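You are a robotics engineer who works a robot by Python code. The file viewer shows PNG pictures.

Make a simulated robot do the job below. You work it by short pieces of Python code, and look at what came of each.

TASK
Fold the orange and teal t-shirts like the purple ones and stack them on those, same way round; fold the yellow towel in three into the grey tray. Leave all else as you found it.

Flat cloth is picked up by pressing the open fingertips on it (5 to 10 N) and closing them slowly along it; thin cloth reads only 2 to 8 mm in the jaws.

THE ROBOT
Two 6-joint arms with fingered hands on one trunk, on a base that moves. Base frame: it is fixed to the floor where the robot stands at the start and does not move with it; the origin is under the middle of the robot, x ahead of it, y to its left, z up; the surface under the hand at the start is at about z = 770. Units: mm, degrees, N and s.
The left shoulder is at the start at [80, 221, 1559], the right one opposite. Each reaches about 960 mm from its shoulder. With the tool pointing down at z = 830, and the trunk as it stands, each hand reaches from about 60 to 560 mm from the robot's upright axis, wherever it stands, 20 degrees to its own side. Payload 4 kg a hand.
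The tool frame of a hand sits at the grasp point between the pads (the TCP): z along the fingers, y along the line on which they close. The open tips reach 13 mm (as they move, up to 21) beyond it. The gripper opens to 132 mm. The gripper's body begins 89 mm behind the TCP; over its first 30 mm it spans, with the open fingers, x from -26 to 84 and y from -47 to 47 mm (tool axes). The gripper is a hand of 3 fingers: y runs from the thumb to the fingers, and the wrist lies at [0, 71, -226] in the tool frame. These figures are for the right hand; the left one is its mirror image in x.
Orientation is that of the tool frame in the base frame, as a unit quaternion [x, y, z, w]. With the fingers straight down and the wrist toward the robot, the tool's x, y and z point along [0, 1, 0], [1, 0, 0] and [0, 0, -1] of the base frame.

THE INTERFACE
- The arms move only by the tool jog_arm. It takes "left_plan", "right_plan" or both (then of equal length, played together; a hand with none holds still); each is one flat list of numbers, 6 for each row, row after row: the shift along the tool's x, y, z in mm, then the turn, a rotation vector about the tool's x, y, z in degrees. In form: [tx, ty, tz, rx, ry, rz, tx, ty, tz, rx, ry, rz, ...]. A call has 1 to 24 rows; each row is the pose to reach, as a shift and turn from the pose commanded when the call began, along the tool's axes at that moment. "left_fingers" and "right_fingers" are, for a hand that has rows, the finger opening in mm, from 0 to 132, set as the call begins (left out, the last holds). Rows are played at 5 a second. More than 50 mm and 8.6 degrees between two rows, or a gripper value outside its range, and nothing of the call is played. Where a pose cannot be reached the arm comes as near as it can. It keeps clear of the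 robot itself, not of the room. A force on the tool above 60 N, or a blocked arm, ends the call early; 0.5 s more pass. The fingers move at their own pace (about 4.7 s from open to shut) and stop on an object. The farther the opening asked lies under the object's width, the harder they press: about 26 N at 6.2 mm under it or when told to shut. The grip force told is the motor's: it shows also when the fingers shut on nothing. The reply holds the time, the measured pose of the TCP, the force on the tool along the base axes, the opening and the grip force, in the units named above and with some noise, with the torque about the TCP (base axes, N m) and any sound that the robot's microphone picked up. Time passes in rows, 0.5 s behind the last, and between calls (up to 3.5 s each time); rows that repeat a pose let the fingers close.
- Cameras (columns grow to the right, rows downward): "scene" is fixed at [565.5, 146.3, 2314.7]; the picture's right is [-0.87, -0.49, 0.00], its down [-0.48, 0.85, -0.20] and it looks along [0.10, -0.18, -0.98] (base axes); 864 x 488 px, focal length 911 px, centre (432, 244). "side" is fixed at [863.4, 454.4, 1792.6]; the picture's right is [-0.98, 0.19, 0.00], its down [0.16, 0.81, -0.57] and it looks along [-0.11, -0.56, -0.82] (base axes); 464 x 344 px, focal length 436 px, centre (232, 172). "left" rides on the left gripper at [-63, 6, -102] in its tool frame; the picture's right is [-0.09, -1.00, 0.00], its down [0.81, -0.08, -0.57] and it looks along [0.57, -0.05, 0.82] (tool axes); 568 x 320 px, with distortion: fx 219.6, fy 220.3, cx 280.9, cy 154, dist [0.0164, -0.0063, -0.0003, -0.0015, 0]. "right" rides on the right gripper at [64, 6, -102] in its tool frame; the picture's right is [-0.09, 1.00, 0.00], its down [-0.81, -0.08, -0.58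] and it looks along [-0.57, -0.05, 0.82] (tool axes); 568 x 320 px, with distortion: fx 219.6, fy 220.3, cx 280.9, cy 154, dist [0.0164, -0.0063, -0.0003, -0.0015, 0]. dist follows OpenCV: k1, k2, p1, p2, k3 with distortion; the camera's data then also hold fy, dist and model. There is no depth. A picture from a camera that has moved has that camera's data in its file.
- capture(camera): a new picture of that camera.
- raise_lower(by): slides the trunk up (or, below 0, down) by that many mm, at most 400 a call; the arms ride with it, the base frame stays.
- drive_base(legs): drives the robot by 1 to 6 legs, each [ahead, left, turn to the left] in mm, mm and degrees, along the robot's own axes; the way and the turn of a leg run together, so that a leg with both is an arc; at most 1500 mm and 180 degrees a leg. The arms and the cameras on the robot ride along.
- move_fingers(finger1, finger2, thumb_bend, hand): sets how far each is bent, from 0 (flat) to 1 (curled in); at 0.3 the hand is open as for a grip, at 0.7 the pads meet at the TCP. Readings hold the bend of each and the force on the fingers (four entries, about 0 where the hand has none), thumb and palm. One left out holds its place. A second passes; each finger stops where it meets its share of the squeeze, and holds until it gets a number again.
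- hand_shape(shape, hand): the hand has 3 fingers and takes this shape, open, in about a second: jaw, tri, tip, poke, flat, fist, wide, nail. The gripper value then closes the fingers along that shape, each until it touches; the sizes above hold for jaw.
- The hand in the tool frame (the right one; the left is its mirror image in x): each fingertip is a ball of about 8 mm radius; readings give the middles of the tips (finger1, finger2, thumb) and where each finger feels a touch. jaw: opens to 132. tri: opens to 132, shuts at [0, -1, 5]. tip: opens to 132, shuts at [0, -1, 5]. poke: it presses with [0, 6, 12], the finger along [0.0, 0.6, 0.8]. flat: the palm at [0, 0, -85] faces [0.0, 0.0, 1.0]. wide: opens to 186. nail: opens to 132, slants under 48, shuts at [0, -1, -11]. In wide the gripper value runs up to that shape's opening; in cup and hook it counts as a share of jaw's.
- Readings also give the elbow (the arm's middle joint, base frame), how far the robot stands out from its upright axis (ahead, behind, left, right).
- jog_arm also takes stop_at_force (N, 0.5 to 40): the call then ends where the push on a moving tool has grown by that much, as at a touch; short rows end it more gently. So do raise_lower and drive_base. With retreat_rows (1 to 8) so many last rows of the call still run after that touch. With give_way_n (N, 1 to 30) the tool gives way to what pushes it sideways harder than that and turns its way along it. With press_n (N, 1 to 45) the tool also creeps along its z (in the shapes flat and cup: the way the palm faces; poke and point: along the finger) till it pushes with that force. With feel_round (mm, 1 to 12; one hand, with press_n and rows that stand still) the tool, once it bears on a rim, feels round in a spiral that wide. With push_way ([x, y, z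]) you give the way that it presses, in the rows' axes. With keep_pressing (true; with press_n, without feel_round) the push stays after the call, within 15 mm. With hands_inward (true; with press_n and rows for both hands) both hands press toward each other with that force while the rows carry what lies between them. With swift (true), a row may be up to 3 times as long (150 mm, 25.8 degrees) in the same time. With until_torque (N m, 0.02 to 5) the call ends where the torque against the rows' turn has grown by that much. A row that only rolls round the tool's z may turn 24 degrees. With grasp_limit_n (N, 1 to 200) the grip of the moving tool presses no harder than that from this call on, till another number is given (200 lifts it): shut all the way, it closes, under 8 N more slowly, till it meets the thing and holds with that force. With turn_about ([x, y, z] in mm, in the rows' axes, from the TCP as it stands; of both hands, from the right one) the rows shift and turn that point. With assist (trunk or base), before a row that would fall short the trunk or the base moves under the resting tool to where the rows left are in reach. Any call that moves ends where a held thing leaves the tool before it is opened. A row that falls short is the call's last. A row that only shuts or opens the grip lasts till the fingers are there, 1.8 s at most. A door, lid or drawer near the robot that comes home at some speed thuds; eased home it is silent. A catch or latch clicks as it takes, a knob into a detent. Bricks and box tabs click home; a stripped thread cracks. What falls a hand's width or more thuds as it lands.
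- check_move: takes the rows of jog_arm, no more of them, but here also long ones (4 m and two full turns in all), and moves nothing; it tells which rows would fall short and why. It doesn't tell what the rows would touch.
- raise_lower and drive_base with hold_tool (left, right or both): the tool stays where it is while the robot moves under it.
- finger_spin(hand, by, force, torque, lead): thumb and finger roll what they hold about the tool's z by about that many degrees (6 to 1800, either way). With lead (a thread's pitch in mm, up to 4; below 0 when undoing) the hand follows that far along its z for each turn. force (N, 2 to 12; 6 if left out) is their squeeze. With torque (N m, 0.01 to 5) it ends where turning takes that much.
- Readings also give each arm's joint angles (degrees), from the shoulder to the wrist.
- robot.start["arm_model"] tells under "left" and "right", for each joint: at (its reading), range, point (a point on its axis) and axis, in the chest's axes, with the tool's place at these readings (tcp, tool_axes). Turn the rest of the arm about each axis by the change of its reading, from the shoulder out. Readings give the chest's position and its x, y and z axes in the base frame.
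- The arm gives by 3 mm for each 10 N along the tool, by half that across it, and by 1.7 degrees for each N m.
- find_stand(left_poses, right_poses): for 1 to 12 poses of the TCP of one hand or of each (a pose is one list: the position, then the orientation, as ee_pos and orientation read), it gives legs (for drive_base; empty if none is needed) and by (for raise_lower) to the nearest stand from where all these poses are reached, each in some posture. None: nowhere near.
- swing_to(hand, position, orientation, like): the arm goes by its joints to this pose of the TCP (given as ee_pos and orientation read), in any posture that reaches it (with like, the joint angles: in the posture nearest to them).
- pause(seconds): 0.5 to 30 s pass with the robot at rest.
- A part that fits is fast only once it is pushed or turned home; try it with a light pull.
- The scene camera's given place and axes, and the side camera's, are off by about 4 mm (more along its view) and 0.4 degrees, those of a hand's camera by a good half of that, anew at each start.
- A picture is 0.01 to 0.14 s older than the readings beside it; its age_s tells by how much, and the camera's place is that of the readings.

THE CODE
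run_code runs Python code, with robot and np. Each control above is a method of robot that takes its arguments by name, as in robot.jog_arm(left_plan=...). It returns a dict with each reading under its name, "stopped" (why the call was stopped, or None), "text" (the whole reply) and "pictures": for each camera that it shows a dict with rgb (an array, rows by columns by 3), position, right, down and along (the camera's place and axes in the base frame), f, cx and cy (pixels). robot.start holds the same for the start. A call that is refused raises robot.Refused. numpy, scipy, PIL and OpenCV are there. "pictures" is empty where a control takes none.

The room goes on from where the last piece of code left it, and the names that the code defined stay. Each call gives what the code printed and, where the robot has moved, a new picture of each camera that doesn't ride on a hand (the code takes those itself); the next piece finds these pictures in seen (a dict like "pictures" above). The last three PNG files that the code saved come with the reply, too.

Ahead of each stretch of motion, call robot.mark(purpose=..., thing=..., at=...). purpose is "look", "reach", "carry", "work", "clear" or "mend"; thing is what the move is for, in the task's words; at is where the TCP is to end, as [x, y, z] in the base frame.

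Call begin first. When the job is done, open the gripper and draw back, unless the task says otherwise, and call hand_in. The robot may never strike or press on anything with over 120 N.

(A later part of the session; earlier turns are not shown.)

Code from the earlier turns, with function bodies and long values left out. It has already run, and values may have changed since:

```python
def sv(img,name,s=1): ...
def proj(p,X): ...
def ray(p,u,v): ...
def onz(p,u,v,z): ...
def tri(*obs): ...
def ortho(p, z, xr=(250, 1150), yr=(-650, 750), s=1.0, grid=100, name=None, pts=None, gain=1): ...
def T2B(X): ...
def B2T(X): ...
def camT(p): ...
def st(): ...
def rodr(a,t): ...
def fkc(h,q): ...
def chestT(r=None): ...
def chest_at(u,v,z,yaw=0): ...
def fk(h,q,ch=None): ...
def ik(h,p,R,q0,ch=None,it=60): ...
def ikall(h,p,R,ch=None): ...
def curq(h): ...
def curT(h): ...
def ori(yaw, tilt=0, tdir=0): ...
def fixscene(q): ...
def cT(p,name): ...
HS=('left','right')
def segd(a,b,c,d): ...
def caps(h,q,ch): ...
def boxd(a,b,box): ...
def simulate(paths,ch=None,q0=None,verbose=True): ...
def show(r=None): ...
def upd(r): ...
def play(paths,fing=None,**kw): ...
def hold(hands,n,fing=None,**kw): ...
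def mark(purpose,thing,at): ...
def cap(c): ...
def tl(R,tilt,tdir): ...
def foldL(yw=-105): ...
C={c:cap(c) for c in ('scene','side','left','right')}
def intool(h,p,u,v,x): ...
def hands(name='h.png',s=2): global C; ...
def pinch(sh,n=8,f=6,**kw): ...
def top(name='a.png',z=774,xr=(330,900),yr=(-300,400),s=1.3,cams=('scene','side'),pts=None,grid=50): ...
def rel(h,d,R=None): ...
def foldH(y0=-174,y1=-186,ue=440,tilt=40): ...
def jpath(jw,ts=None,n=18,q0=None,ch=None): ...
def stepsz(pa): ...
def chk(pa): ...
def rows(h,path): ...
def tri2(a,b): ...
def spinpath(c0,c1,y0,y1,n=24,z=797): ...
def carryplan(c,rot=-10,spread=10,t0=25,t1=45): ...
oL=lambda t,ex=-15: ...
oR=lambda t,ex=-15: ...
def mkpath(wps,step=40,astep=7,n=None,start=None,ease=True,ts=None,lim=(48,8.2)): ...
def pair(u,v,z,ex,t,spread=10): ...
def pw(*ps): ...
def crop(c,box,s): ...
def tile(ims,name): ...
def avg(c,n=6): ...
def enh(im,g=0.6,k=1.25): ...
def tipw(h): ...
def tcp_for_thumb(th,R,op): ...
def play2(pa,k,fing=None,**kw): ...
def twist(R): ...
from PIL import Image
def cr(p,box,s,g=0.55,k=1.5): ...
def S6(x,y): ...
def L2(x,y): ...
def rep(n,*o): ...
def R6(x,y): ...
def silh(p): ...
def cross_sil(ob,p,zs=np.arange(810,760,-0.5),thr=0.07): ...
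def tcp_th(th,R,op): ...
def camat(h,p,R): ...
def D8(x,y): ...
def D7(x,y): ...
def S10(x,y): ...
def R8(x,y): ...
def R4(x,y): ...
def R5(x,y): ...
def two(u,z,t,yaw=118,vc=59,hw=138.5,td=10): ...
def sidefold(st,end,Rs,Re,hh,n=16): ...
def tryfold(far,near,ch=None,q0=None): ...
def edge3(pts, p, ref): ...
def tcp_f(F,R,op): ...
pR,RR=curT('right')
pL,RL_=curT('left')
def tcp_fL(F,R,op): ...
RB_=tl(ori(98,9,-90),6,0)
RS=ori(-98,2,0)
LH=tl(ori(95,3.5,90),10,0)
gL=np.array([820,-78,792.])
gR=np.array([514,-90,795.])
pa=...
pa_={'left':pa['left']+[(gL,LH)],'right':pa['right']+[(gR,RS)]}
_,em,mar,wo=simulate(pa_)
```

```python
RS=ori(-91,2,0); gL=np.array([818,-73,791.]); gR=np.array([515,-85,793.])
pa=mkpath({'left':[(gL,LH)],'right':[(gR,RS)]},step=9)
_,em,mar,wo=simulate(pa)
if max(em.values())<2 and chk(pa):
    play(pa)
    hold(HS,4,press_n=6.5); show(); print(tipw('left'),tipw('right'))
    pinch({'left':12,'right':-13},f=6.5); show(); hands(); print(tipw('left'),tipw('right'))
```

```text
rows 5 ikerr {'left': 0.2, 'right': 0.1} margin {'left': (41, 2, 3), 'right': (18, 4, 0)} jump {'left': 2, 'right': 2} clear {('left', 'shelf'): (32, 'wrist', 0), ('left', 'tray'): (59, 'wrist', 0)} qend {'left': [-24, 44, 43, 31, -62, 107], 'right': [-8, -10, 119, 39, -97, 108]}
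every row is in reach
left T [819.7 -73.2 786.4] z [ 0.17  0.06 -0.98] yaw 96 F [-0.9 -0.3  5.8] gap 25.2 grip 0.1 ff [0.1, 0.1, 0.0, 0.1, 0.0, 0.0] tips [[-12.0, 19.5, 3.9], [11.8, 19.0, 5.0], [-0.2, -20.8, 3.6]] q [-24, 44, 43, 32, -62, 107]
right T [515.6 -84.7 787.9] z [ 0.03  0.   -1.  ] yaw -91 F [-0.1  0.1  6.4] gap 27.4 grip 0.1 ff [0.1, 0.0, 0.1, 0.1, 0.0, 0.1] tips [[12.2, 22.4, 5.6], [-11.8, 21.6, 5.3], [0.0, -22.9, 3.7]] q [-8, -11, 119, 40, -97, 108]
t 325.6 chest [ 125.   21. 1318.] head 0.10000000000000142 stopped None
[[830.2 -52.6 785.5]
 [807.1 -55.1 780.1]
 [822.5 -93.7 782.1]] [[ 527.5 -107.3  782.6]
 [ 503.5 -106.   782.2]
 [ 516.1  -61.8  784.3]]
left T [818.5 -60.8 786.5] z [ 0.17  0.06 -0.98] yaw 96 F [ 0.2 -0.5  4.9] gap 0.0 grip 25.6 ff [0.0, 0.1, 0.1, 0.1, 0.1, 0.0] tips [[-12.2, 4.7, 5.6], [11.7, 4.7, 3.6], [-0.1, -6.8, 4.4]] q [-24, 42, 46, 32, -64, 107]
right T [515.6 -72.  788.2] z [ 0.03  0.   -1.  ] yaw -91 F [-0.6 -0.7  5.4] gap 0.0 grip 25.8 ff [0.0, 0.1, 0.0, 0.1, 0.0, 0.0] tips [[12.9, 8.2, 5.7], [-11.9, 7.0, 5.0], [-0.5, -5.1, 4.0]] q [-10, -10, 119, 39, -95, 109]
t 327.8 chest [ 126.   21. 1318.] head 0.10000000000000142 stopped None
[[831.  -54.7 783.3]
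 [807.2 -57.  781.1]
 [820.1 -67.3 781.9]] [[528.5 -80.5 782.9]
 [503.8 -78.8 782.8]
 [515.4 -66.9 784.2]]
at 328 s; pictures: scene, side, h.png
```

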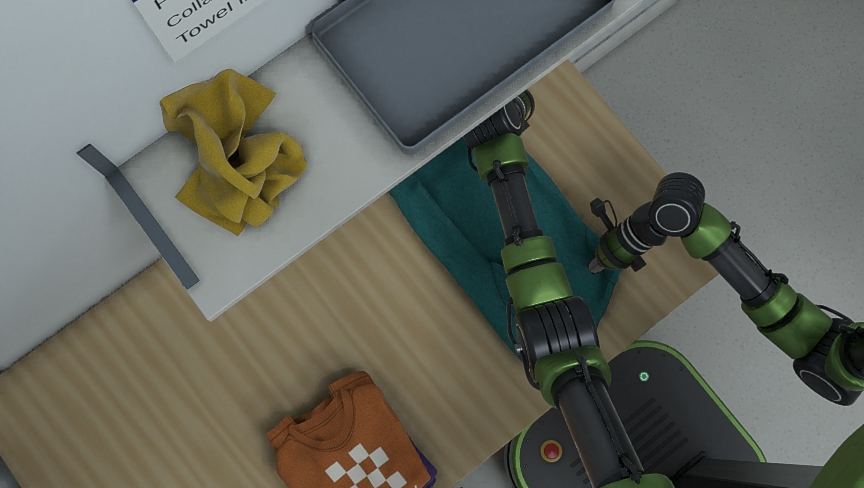

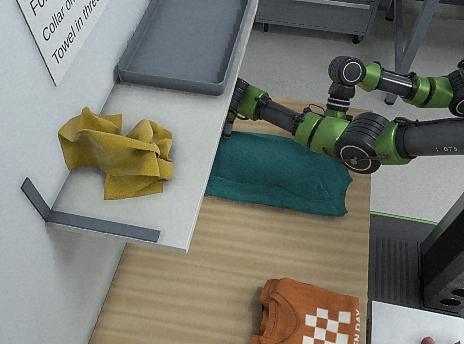

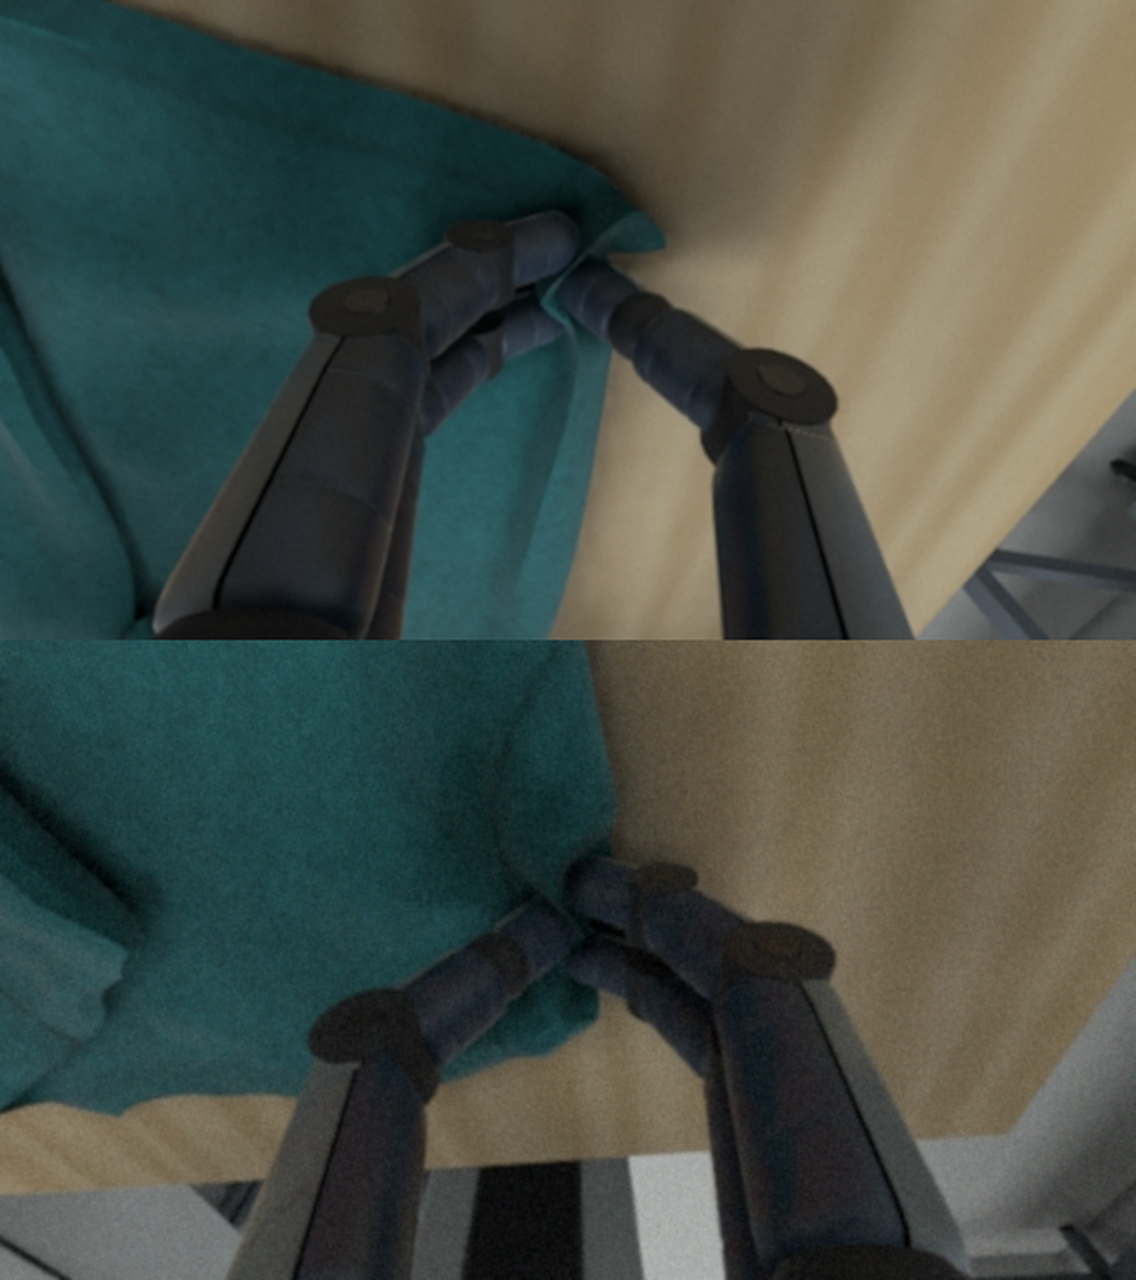

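```python
pR,RR=curT('right'); pL,RL_=curT('left')
REl=tl(ori(97,26,-90),10,0); REr=ori(-101,38,-90)
pf={'left':sidefold(pL,(819,8,796),RL_,REl,23,13),'right':sidefold(pR,(515,16,802),RR,REr,32,13)}
print(stepsz(pf)); _,em,mar,wo=simulate(pf)
mark('work','teal t-shirt',(515,16,802))
if max(em.values())<2 and min(v[0] for v in wo.values())>3 and chk(pf):
    play(pf); show(); hands(); top('a.png',z=780,xr=(380,880),yr=(-200,320),s=1.7)
```

```text
{'left': (8, np.float64(2.5), 'minz', 789), 'right': (11, np.float64(3.4), 'minz', 792)}
 rows 13 ikerr {'left': 0.2, 'right': 0.2} margin {'left': (42, 4, 11), 'right': (13, 4, 7)} jump {'left': 3, 'right': 4} clear {('left', 'shelf'): (50, 'wrist', 4), 'arms': (-13, 'fore', 'wrist', 12)} qend {'left': [-7, 35, 49, 68, -73, 84], 'right': [-45, 8, 101, -4, -102, 142]}
at 328 s; pictures: none, as the robot has not moved
```

```python
REl=tl(ori(97,28,-90),10,0); REr=ori(-100,27,-90)
pf={'left':sidefold(pL,(819,8,796),RL_,REl,23,13),'right':sidefold(pR,(515,16,802),RR,REr,32,13)}
print(stepsz(pf)); _,em,mar,wo=simulate(pf)
mark('work','teal t-shirt',(515,16,802))
if max(em.values())<2 and min(v[0] for v in wo.values())>3 and chk(pf):
    play(pf); show(); hands(); top('a.png',z=780,xr=(380,880),yr=(-200,320),s=1.7)
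```

```text
{'left': (8, np.float64(2.7), 'minz', 789), 'right': (11, np.float64(2.5), 'minz', 792)}
 rows 13 ikerr {'left': 0.2, 'right': 0.3} margin {'left': (42, 4, 10), 'right': (16, 4, 5)} jump {'left': 4, 'right': 4} clear {('left', 'shelf'): (51, 'wrist', 4), 'arms': (35, 'fore', 'wrist', 12)} qend {'left': [-7, 36, 47, 70, -73, 82], 'right': [-40, 4, 107, 5, -98, 140]}
every row is in reach
left T [819.2   9.3 794. ] z [ 0.15 -0.47 -0.87] yaw 93 F [-1.5  0.4  0.7] gap 0.0 grip 26.0 ff [0.0, 0.0, 0.1, 0.0, 0.0, 0.1] tips [[-12.2, 4.7, 5.6], [11.7, 4.7, 3.6], [-0.1, -7.2, 3.6]] q [-7, 35, 50, 70, -74, 83]
right T [515.3  16.8 799.9] z [ 0.   -0.46 -0.89] yaw -101 F [-0.3  0.6  0.5] gap 0.0 grip 26.2 ff [0.1, 0.1, 0.0, 0.0, 0.0, 0.0] tips [[12.9, 8.2, 5.7], [-12.1, 6.3, 5.2], [0.5, -3.6, 3.9]] q [-41, 3, 108, 5, -98, 141]
t 331.6 chest [ 127.   22. 1318.] head 0.10000000000000142 stopped None
at 332 s; pictures: scene, side, h.png, a.png
```

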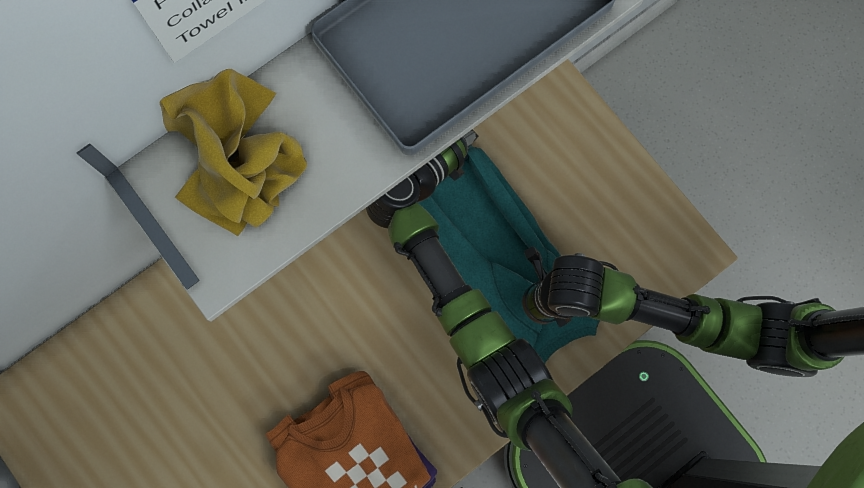

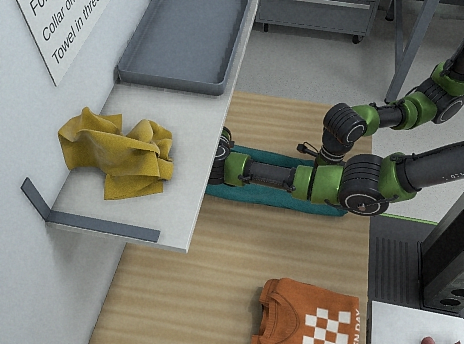

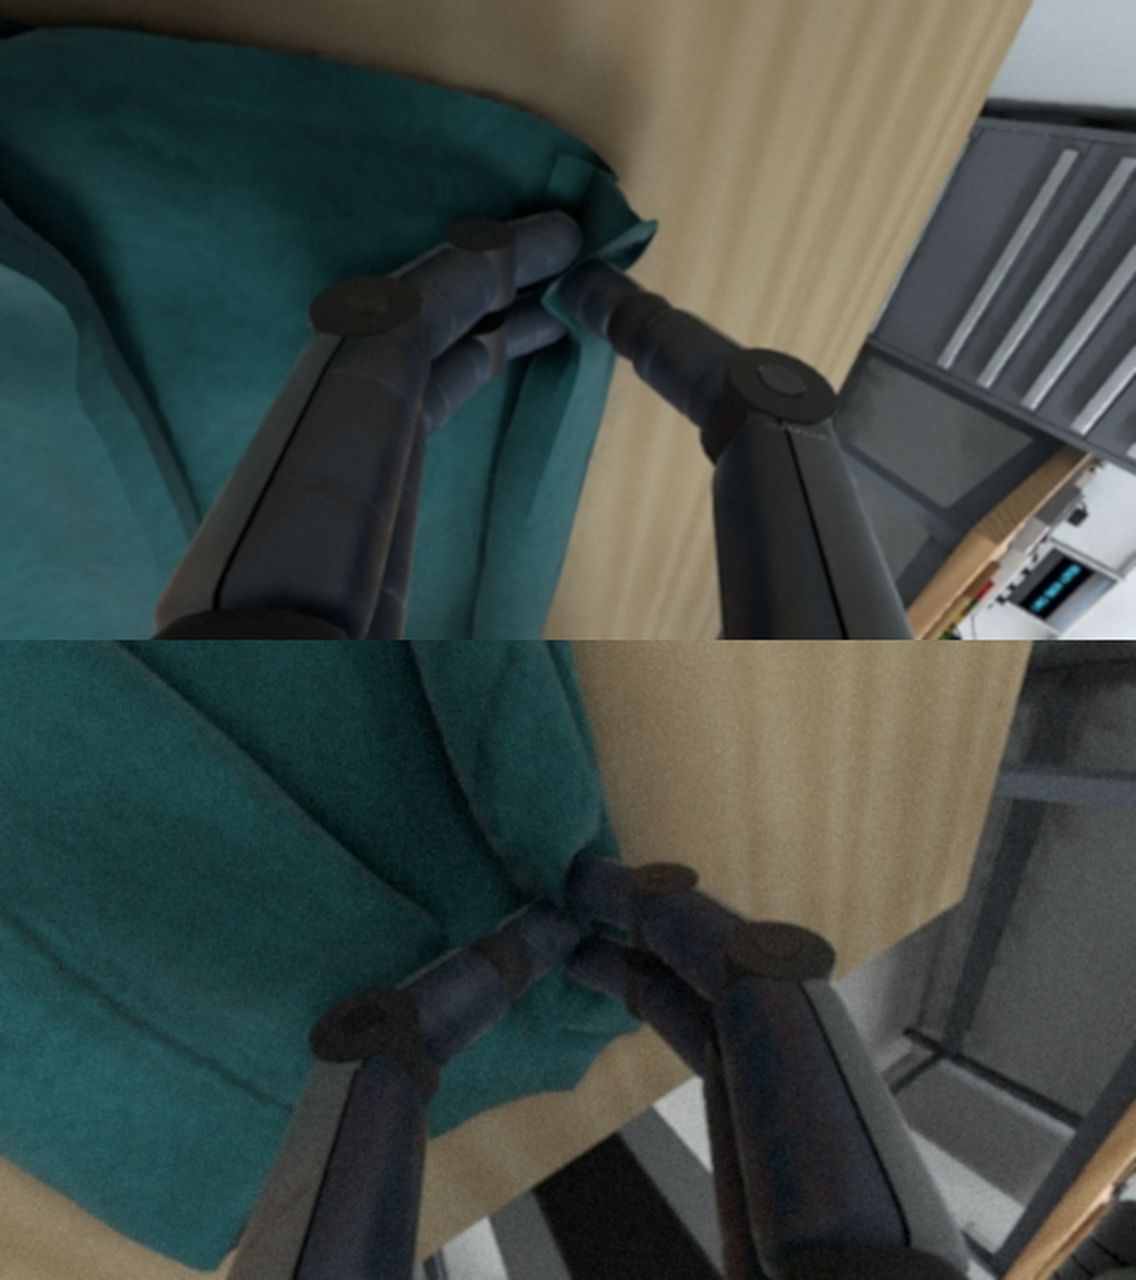

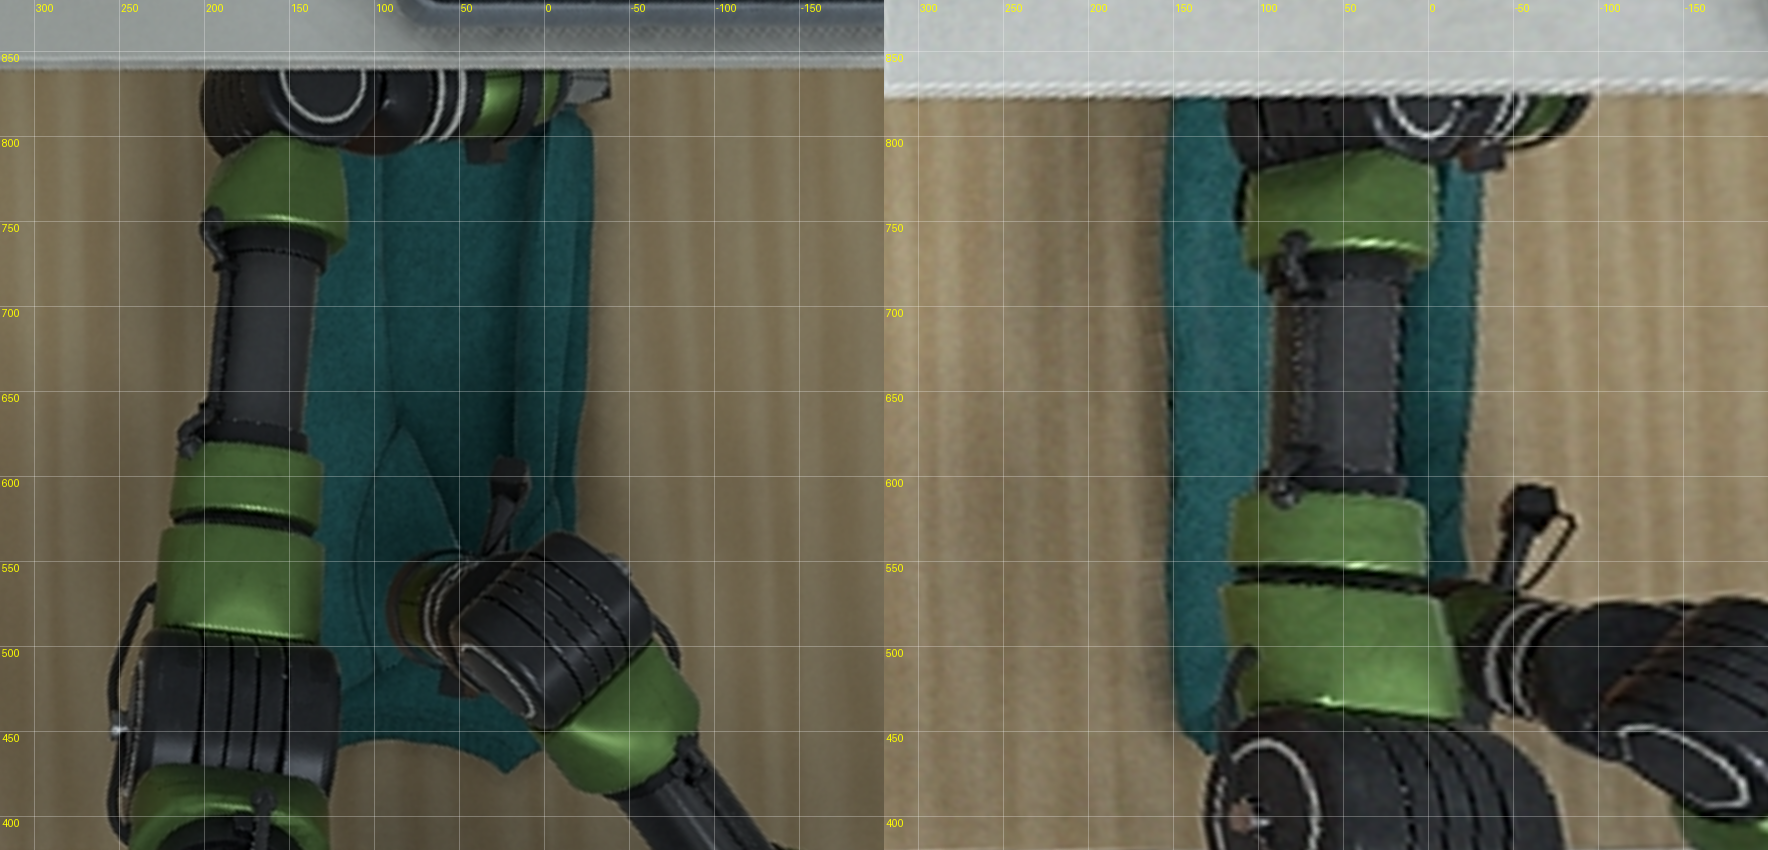

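```python
pR,RR=curT('right'); pL,RL_=curT('left')
pa=mkpath({'left':[(pL+[0,5,6],RL_),(pL+[0,8,15],RL_),(pL+[0,-2,29],tl(ori(97,8,-90),11,0))],
           'right':[(pR+[0,5,7],RR),(pR+[0,8,17],RR),(pR+[0,-4,34],ori(-100,6,-90))]},ts=[3,3,4],n=10)
_,em,mar,wo=simulate(pa)
mark('clear','teal t-shirt',pR+[0,-4,34])
if max(em.values())<2 and min(v[0] for v in wo.values())>3 and chk(pa):
    play(pa,fing={'left':38,'right':42}); show(); hands(); top('a.png',z=780,xr=(380,880),yr=(-200,320),s=1.7); print(tipw('left'),tipw('right'))
```

```text
rows 10 ikerr {'left': 0.1, 'right': 0.0} margin {'left': (40, 4, 3), 'right': (15, 4, 4)} jump {'left': 7, 'right': 6} clear {'arms': (33, 'fore', 'hand', 5), ('left', 'shelf'): (39, 'wrist', 9)} qend {'left': [-13, 34, 63, 45, -73, 102], 'right': [-29, -2, 120, 25, -93, 136]}
every row is in reach
left T [819.    7.  822.7] z [ 0.19 -0.14 -0.97] yaw 95 F [-0.5  0.3 -0.3] gap 38.4 grip 0.0 ff [0.0, 0.0, 0.0, 0.1, 0.1, 0.0] tips [[-12.1, 27.6, 5.1], [12.3, 26.9, 4.3], [0.4, -29.1, 4.1]] q [-14, 33, 65, 44, -74, 102]
right T [515.2  12.5 832.7] z [ 0.   -0.11 -0.99] yaw -100 F [-0.6  0.4 -0.5] gap 42.5 grip 0.1 ff [0.0, 0.0, 0.1, 0.0, 0.0, 0.0] tips [[11.6, 29.2, 5.0], [-11.9, 28.5, 5.0], [-0.1, -30.3, 3.5]] q [-29, -3, 120, 25, -93, 136]
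t 334.8 chest [ 127.   21. 1318.] head 0.10000000000000142 stopped None
[[829.2  34.8 815.5]
 [805.3  31.3 812.1]
 [822.1 -22.3 823.3]] [[521.5 -18.7 831.1]
 [498.5 -13.9 830.5]
 [520.4  41.8 826. ]]
at 335 s; pictures: scene, side, h.png, a.png
```

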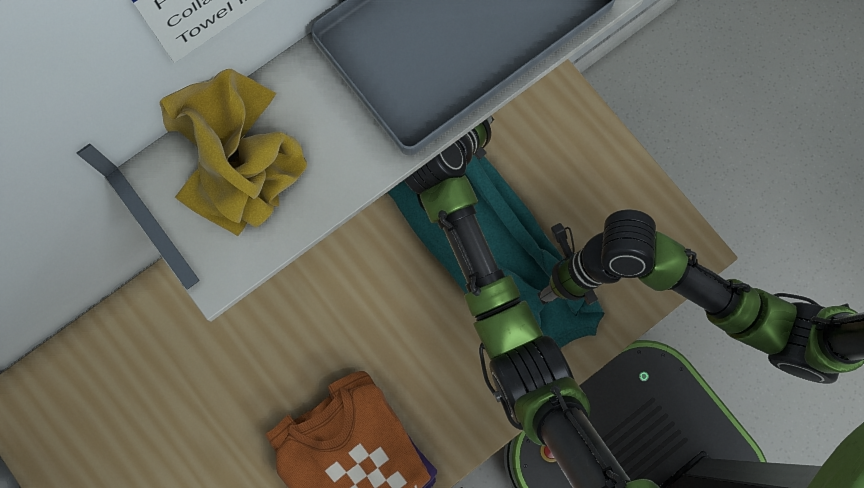

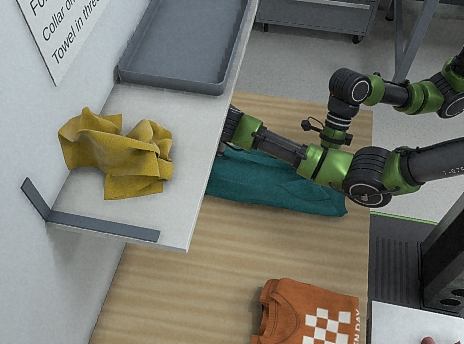

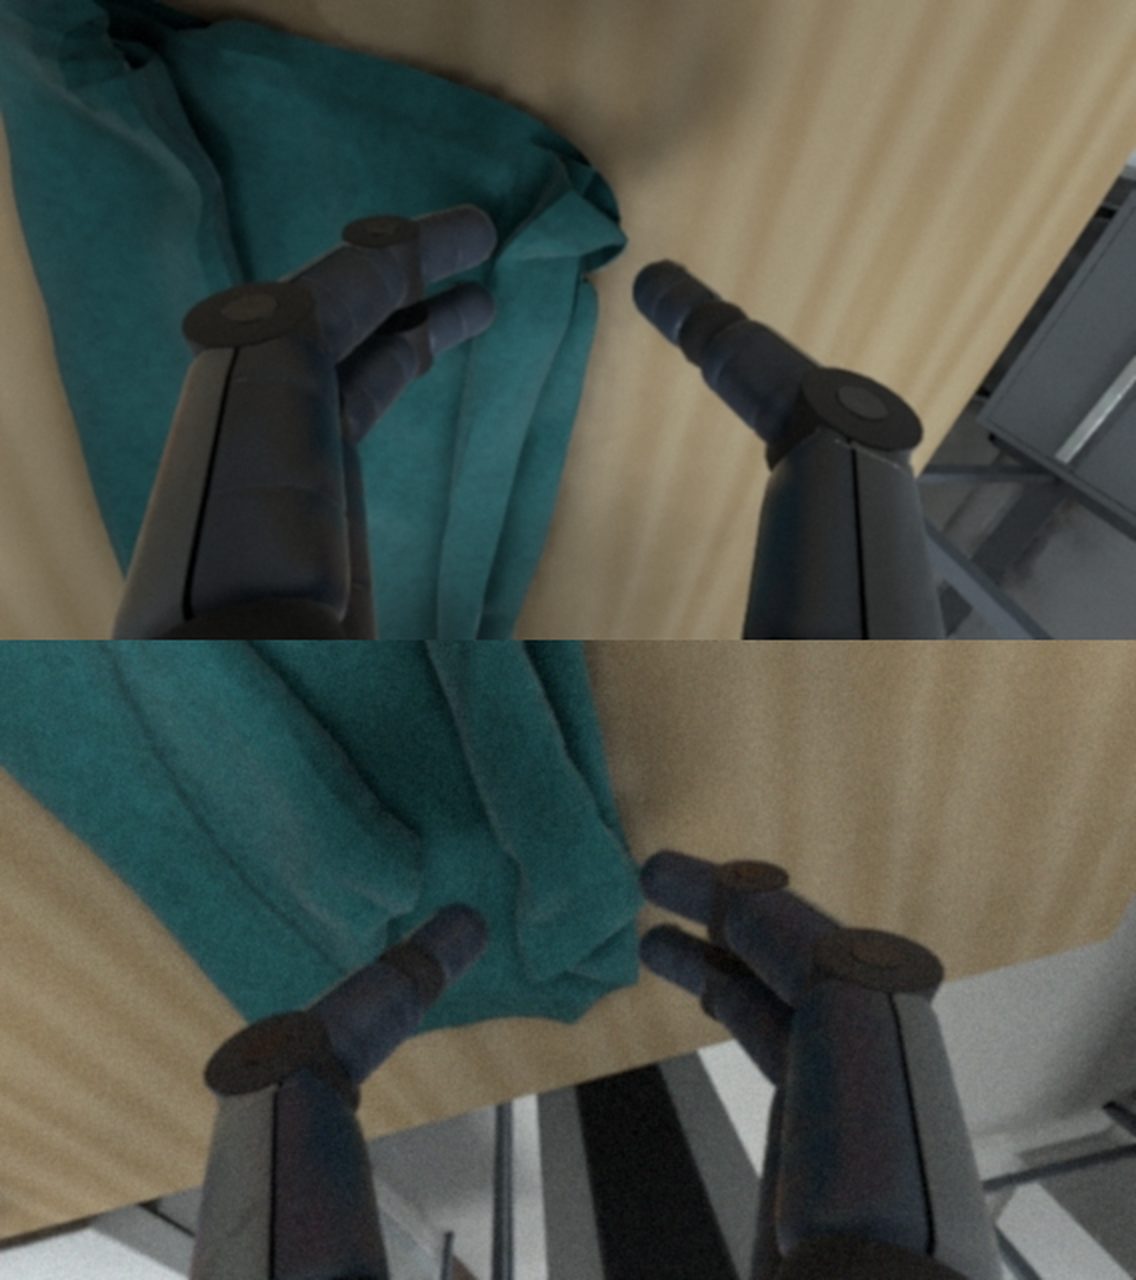

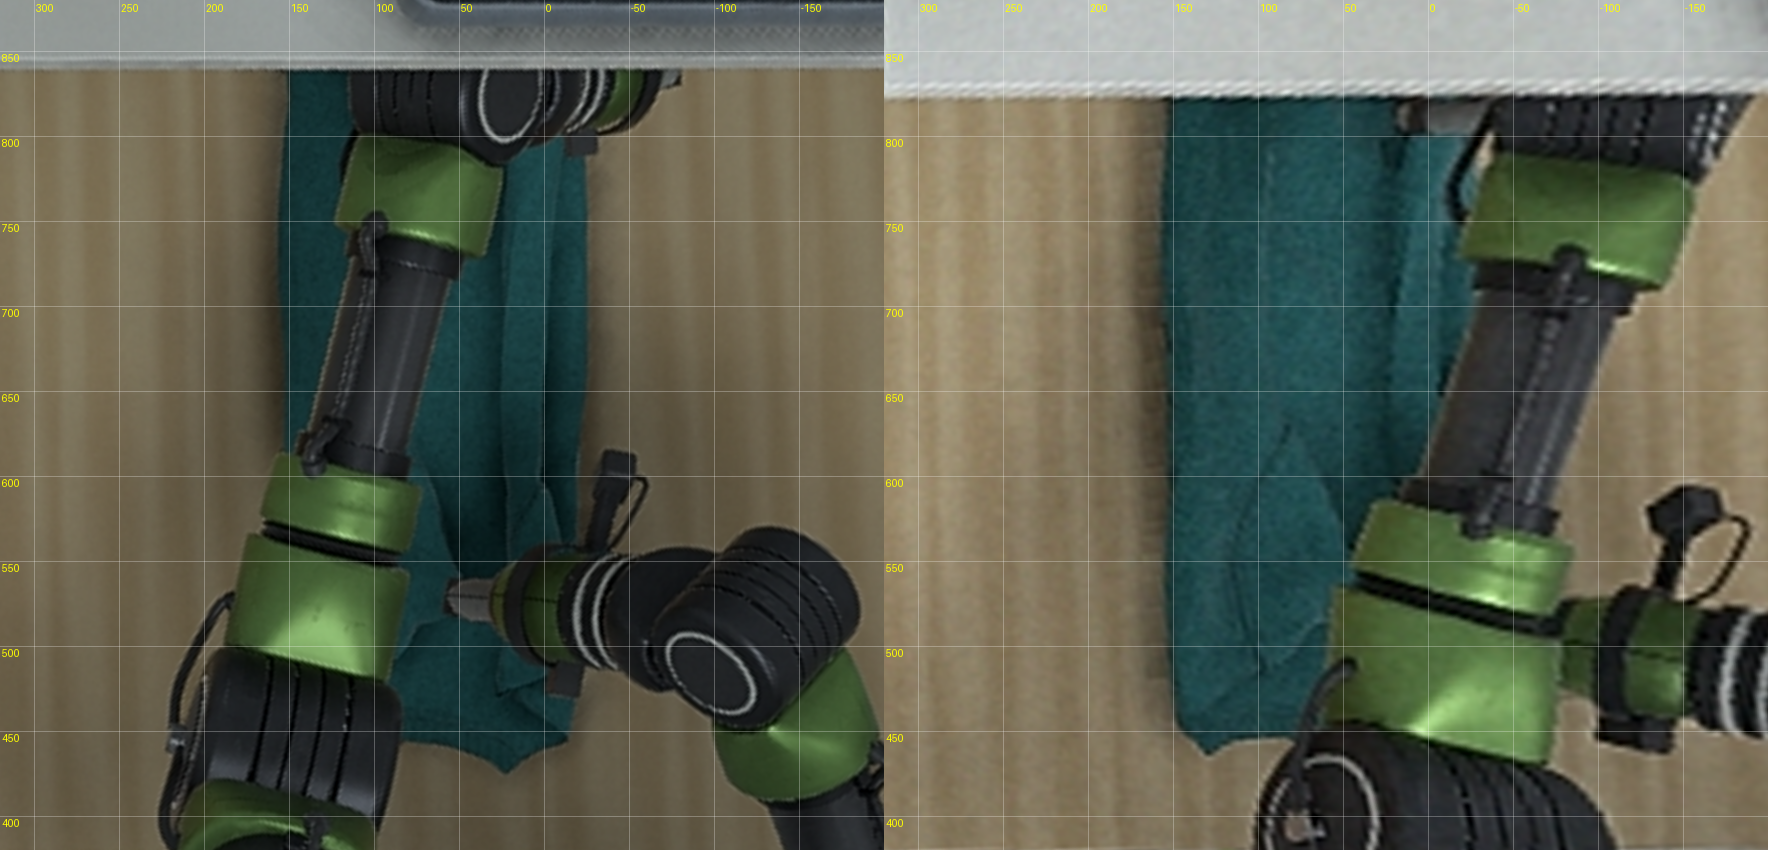

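```python
r=avg('right',10); l=avg('left',6); sc=avg('scene',6); sd=avg('side',6)
C.update(left=l,right=r,scene=sc,side=sd)
ref=([560,590,650,700,750,780,800,830],[-7,0,1,-1,-5,-8,-11,-16])
for X in edge3([(582/2,285/2),(555/2,350/2),(520/2,450/2),(497/2,540/2),(482/2,620/2)],l,ref): print('lip L',X)
for X in edge3([(522/2,5/2),(545/2,60/2),(568/2,115/2)],r,ref): print('lip R',X)
ref2=([470,500,560,600,650,700,750,800],[28,27,26,25,25,24,23,22])
for X in edge3([(470/2,350/2),(453/2,450/2),(440/2,560/2)],l,ref2): print('loop L',X)
tile([enh(Image.fromarray(l['rgb']).crop((200,50,360,320)).resize((160*4,270*4),Image.BICUBIC),0.55,1.9),enh(Image.fromarray(r['rgb']).crop((160,0,376,216)).resize((216*5,216*5),Image.BICUBIC),0.55,2.0)],'a.png')
```

```text
lip L [804.  -11.4 781.5]
lip L [769.   -8.9 771.5]
lip L [711.5  -2.2 770. ]
lip L [650.9   1.3 771.5]
lip L [646.9   9.1 808.5]
lip R [577.7   2.2 801. ]
lip R [5.649e+02 3.000e-01 8.050e+02]
lip R [549.4  -2.4 800. ]
loop L [790.2  28.9 812. ]
loop L [755.5  30.9 818. ]
loop L [694.4  30.9 812.5]
at 335 s; pictures: a.png
```

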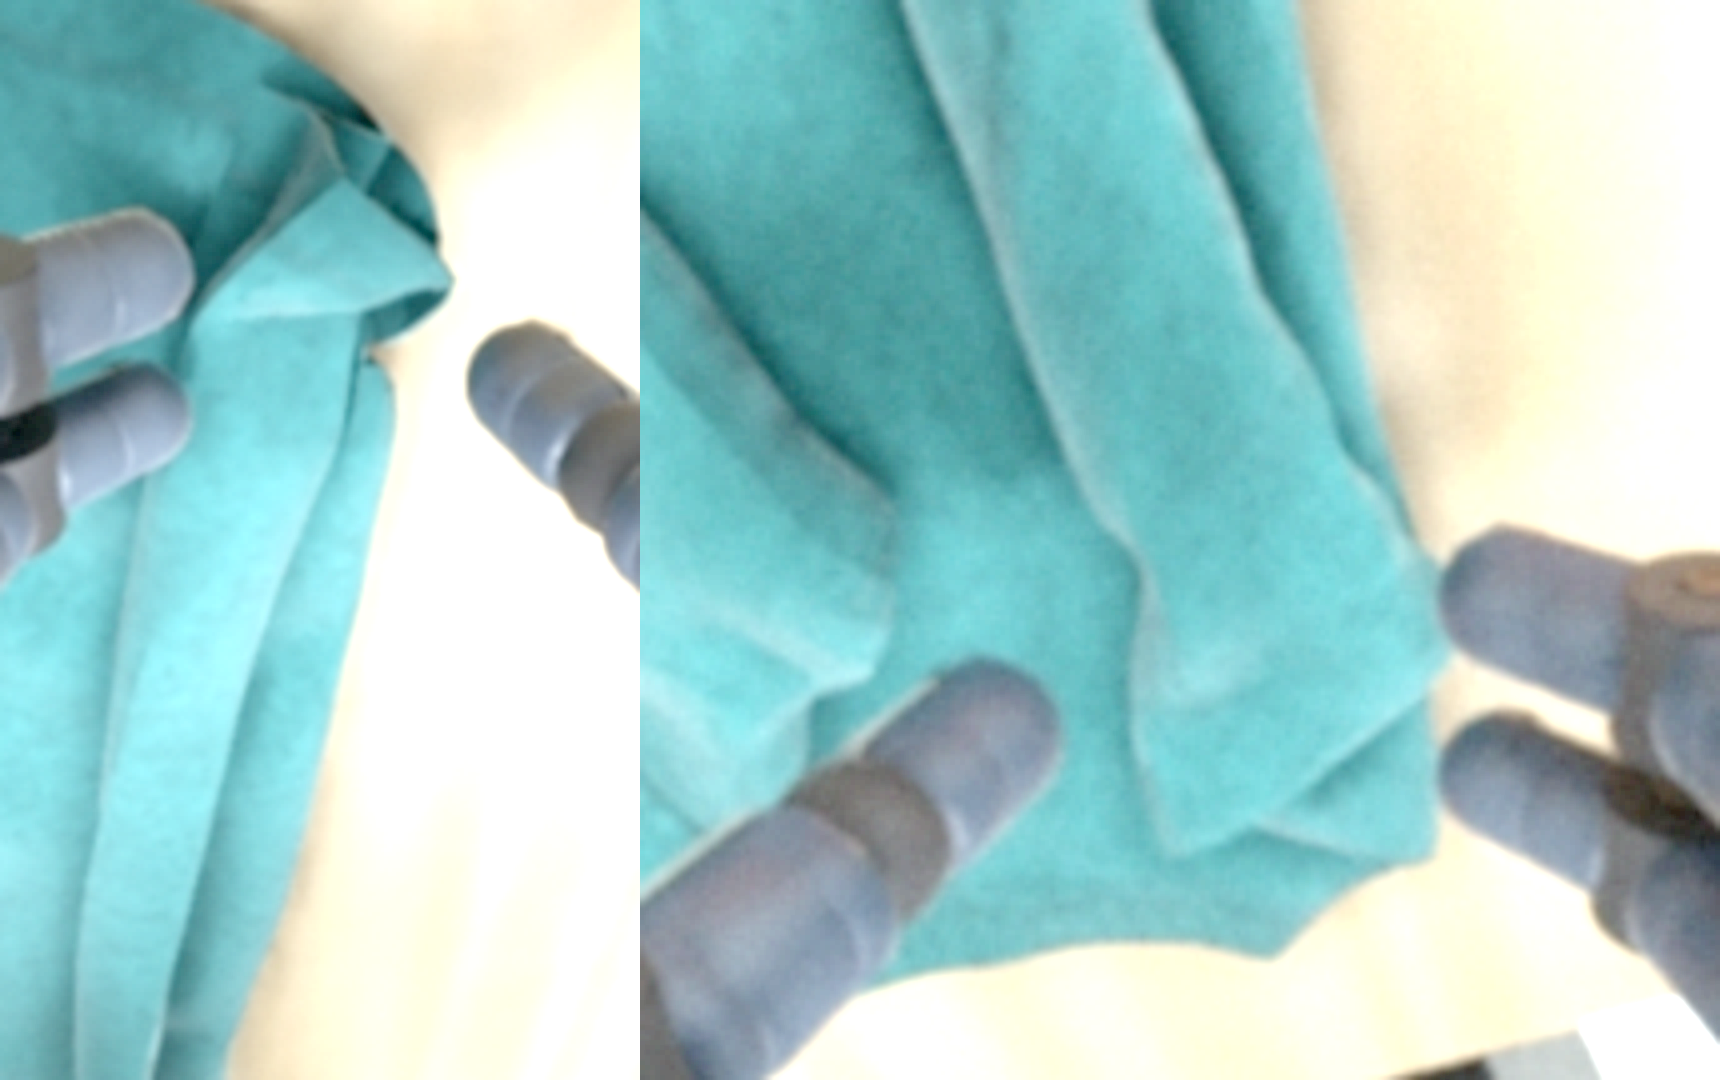

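```python
RBl=tl(ori(97,10,90),11,0); RBr=tl(ori(-98,9,90),3,0)
Lw=[(822,-38,812),(822,-36,794),(822,-12,796),(821,10,806),(820,32,806),(819,46,796),(819,48,822)]
Rw=[(512,-40,816),(512,-38,797),(512,-12,800),(513,14,810),(514,38,810),(515,55,802),(515,57,830)]
pa=mkpath({'left':[(tcp_th(p,RBl,38),RBl) for p in Lw],'right':[(tcp_f(p,RBr,42),RBr) for p in Rw]},ts=[3,2,2.5,2.5,2.5,2,2.5],n=20)
print(stepsz(pa)); _,em,mar,wo=simulate(pa)
mark('work','teal t-shirt',tcp_f(Rw[-2],RBr,42))
if max(em.values())<2 and min(v[0] for v in wo.values())>3 and chk(pa):
    play(pa); show(); hands(); top('a.png',z=780,xr=(380,880),yr=(-200,320),s=1.7)
```

```text
{'left': (10, np.float64(5.5), 'minz', 803), 'right': (11, np.float64(4.8), 'minz', 807)}
 rows 20 ikerr {'left': 0.2, 'right': 0.3} margin {'left': (35, 4, 19), 'right': (23, 4, 0)} jump {'left': 7, 'right': 6} clear {('left', 'shelf'): (15, 'wrist', 19), 'arms': (3, 'fore', 'hand', 19), ('left', 'tray'): (42, 'wrist', 19)} qend {'left': [-14, 33, 70, 25, -80, 108], 'right': [-31, -3, 118, 36, -80, 133]}
at 335 s; pictures: none, as the robot has not moved
```

```python
Lw[-1]=(817,52,816); Rw[-1]=(513,42,828)
pa=mkpath({'left':[(tcp_th(p,RBl,38),RBl) for p in Lw],'right':[(tcp_f(p,RBr,42),RBr) for p in Rw]},ts=[3,2,2.5,2.5,2.5,2,2.5],n=20)
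_,em,mar,wo=simulate(pa)
if max(em.values())<2 and min(v[0] for v in wo.values())>3 and chk(pa):
    play(pa); show(); hands(); top('a.png',z=780,xr=(380,880),yr=(-200,320),s=1.7)
```

```text
rows 20 ikerr {'left': 0.1, 'right': 0.3} margin {'left': (35, 4, 19), 'right': (23, 4, 0)} jump {'left': 7, 'right': 6} clear {('left', 'shelf'): (21, 'wrist', 19), 'arms': (12, 'fore', 'hand', 15), ('left', 'tray'): (48, 'wrist', 19)} qend {'left': [-14, 32, 70, 26, -80, 108], 'right': [-29, -4, 119, 37, -81, 132]}
every row is in reach
left T [812.3  78.1 824.1] z [ 0.19  0.17 -0.97] yaw 99 F [ 1.  -0.6  0.1] gap 38.4 grip 0.0 ff [0.1, 0.0, 0.0, 0.0, 0.1, 0.1] tips [[-12.1, 27.6, 5.1], [12.3, 26.9, 4.3], [0.4, -29.1, 4.1]] q [-14, 31, 71, 26, -80, 108]
right T [516.1  68.6 837.6] z [ 0.05  0.16 -0.99] yaw -98 F [ 0.1  0.1 -0.1] gap 42.3 grip 0.1 ff [0.1, 0.1, 0.0, 0.0, 0.0, 0.1] tips [[11.6, 29.2, 5.0], [-11.9, 28.5, 5.0], [-0.1, -30.3, 3.5]] q [-29, -5, 120, 37, -81, 132]
t 339.2 chest [ 127.   21. 1318.] head 0.10000000000000142 stopped None
at 339 s; pictures: scene, side, h.png, a.png
```

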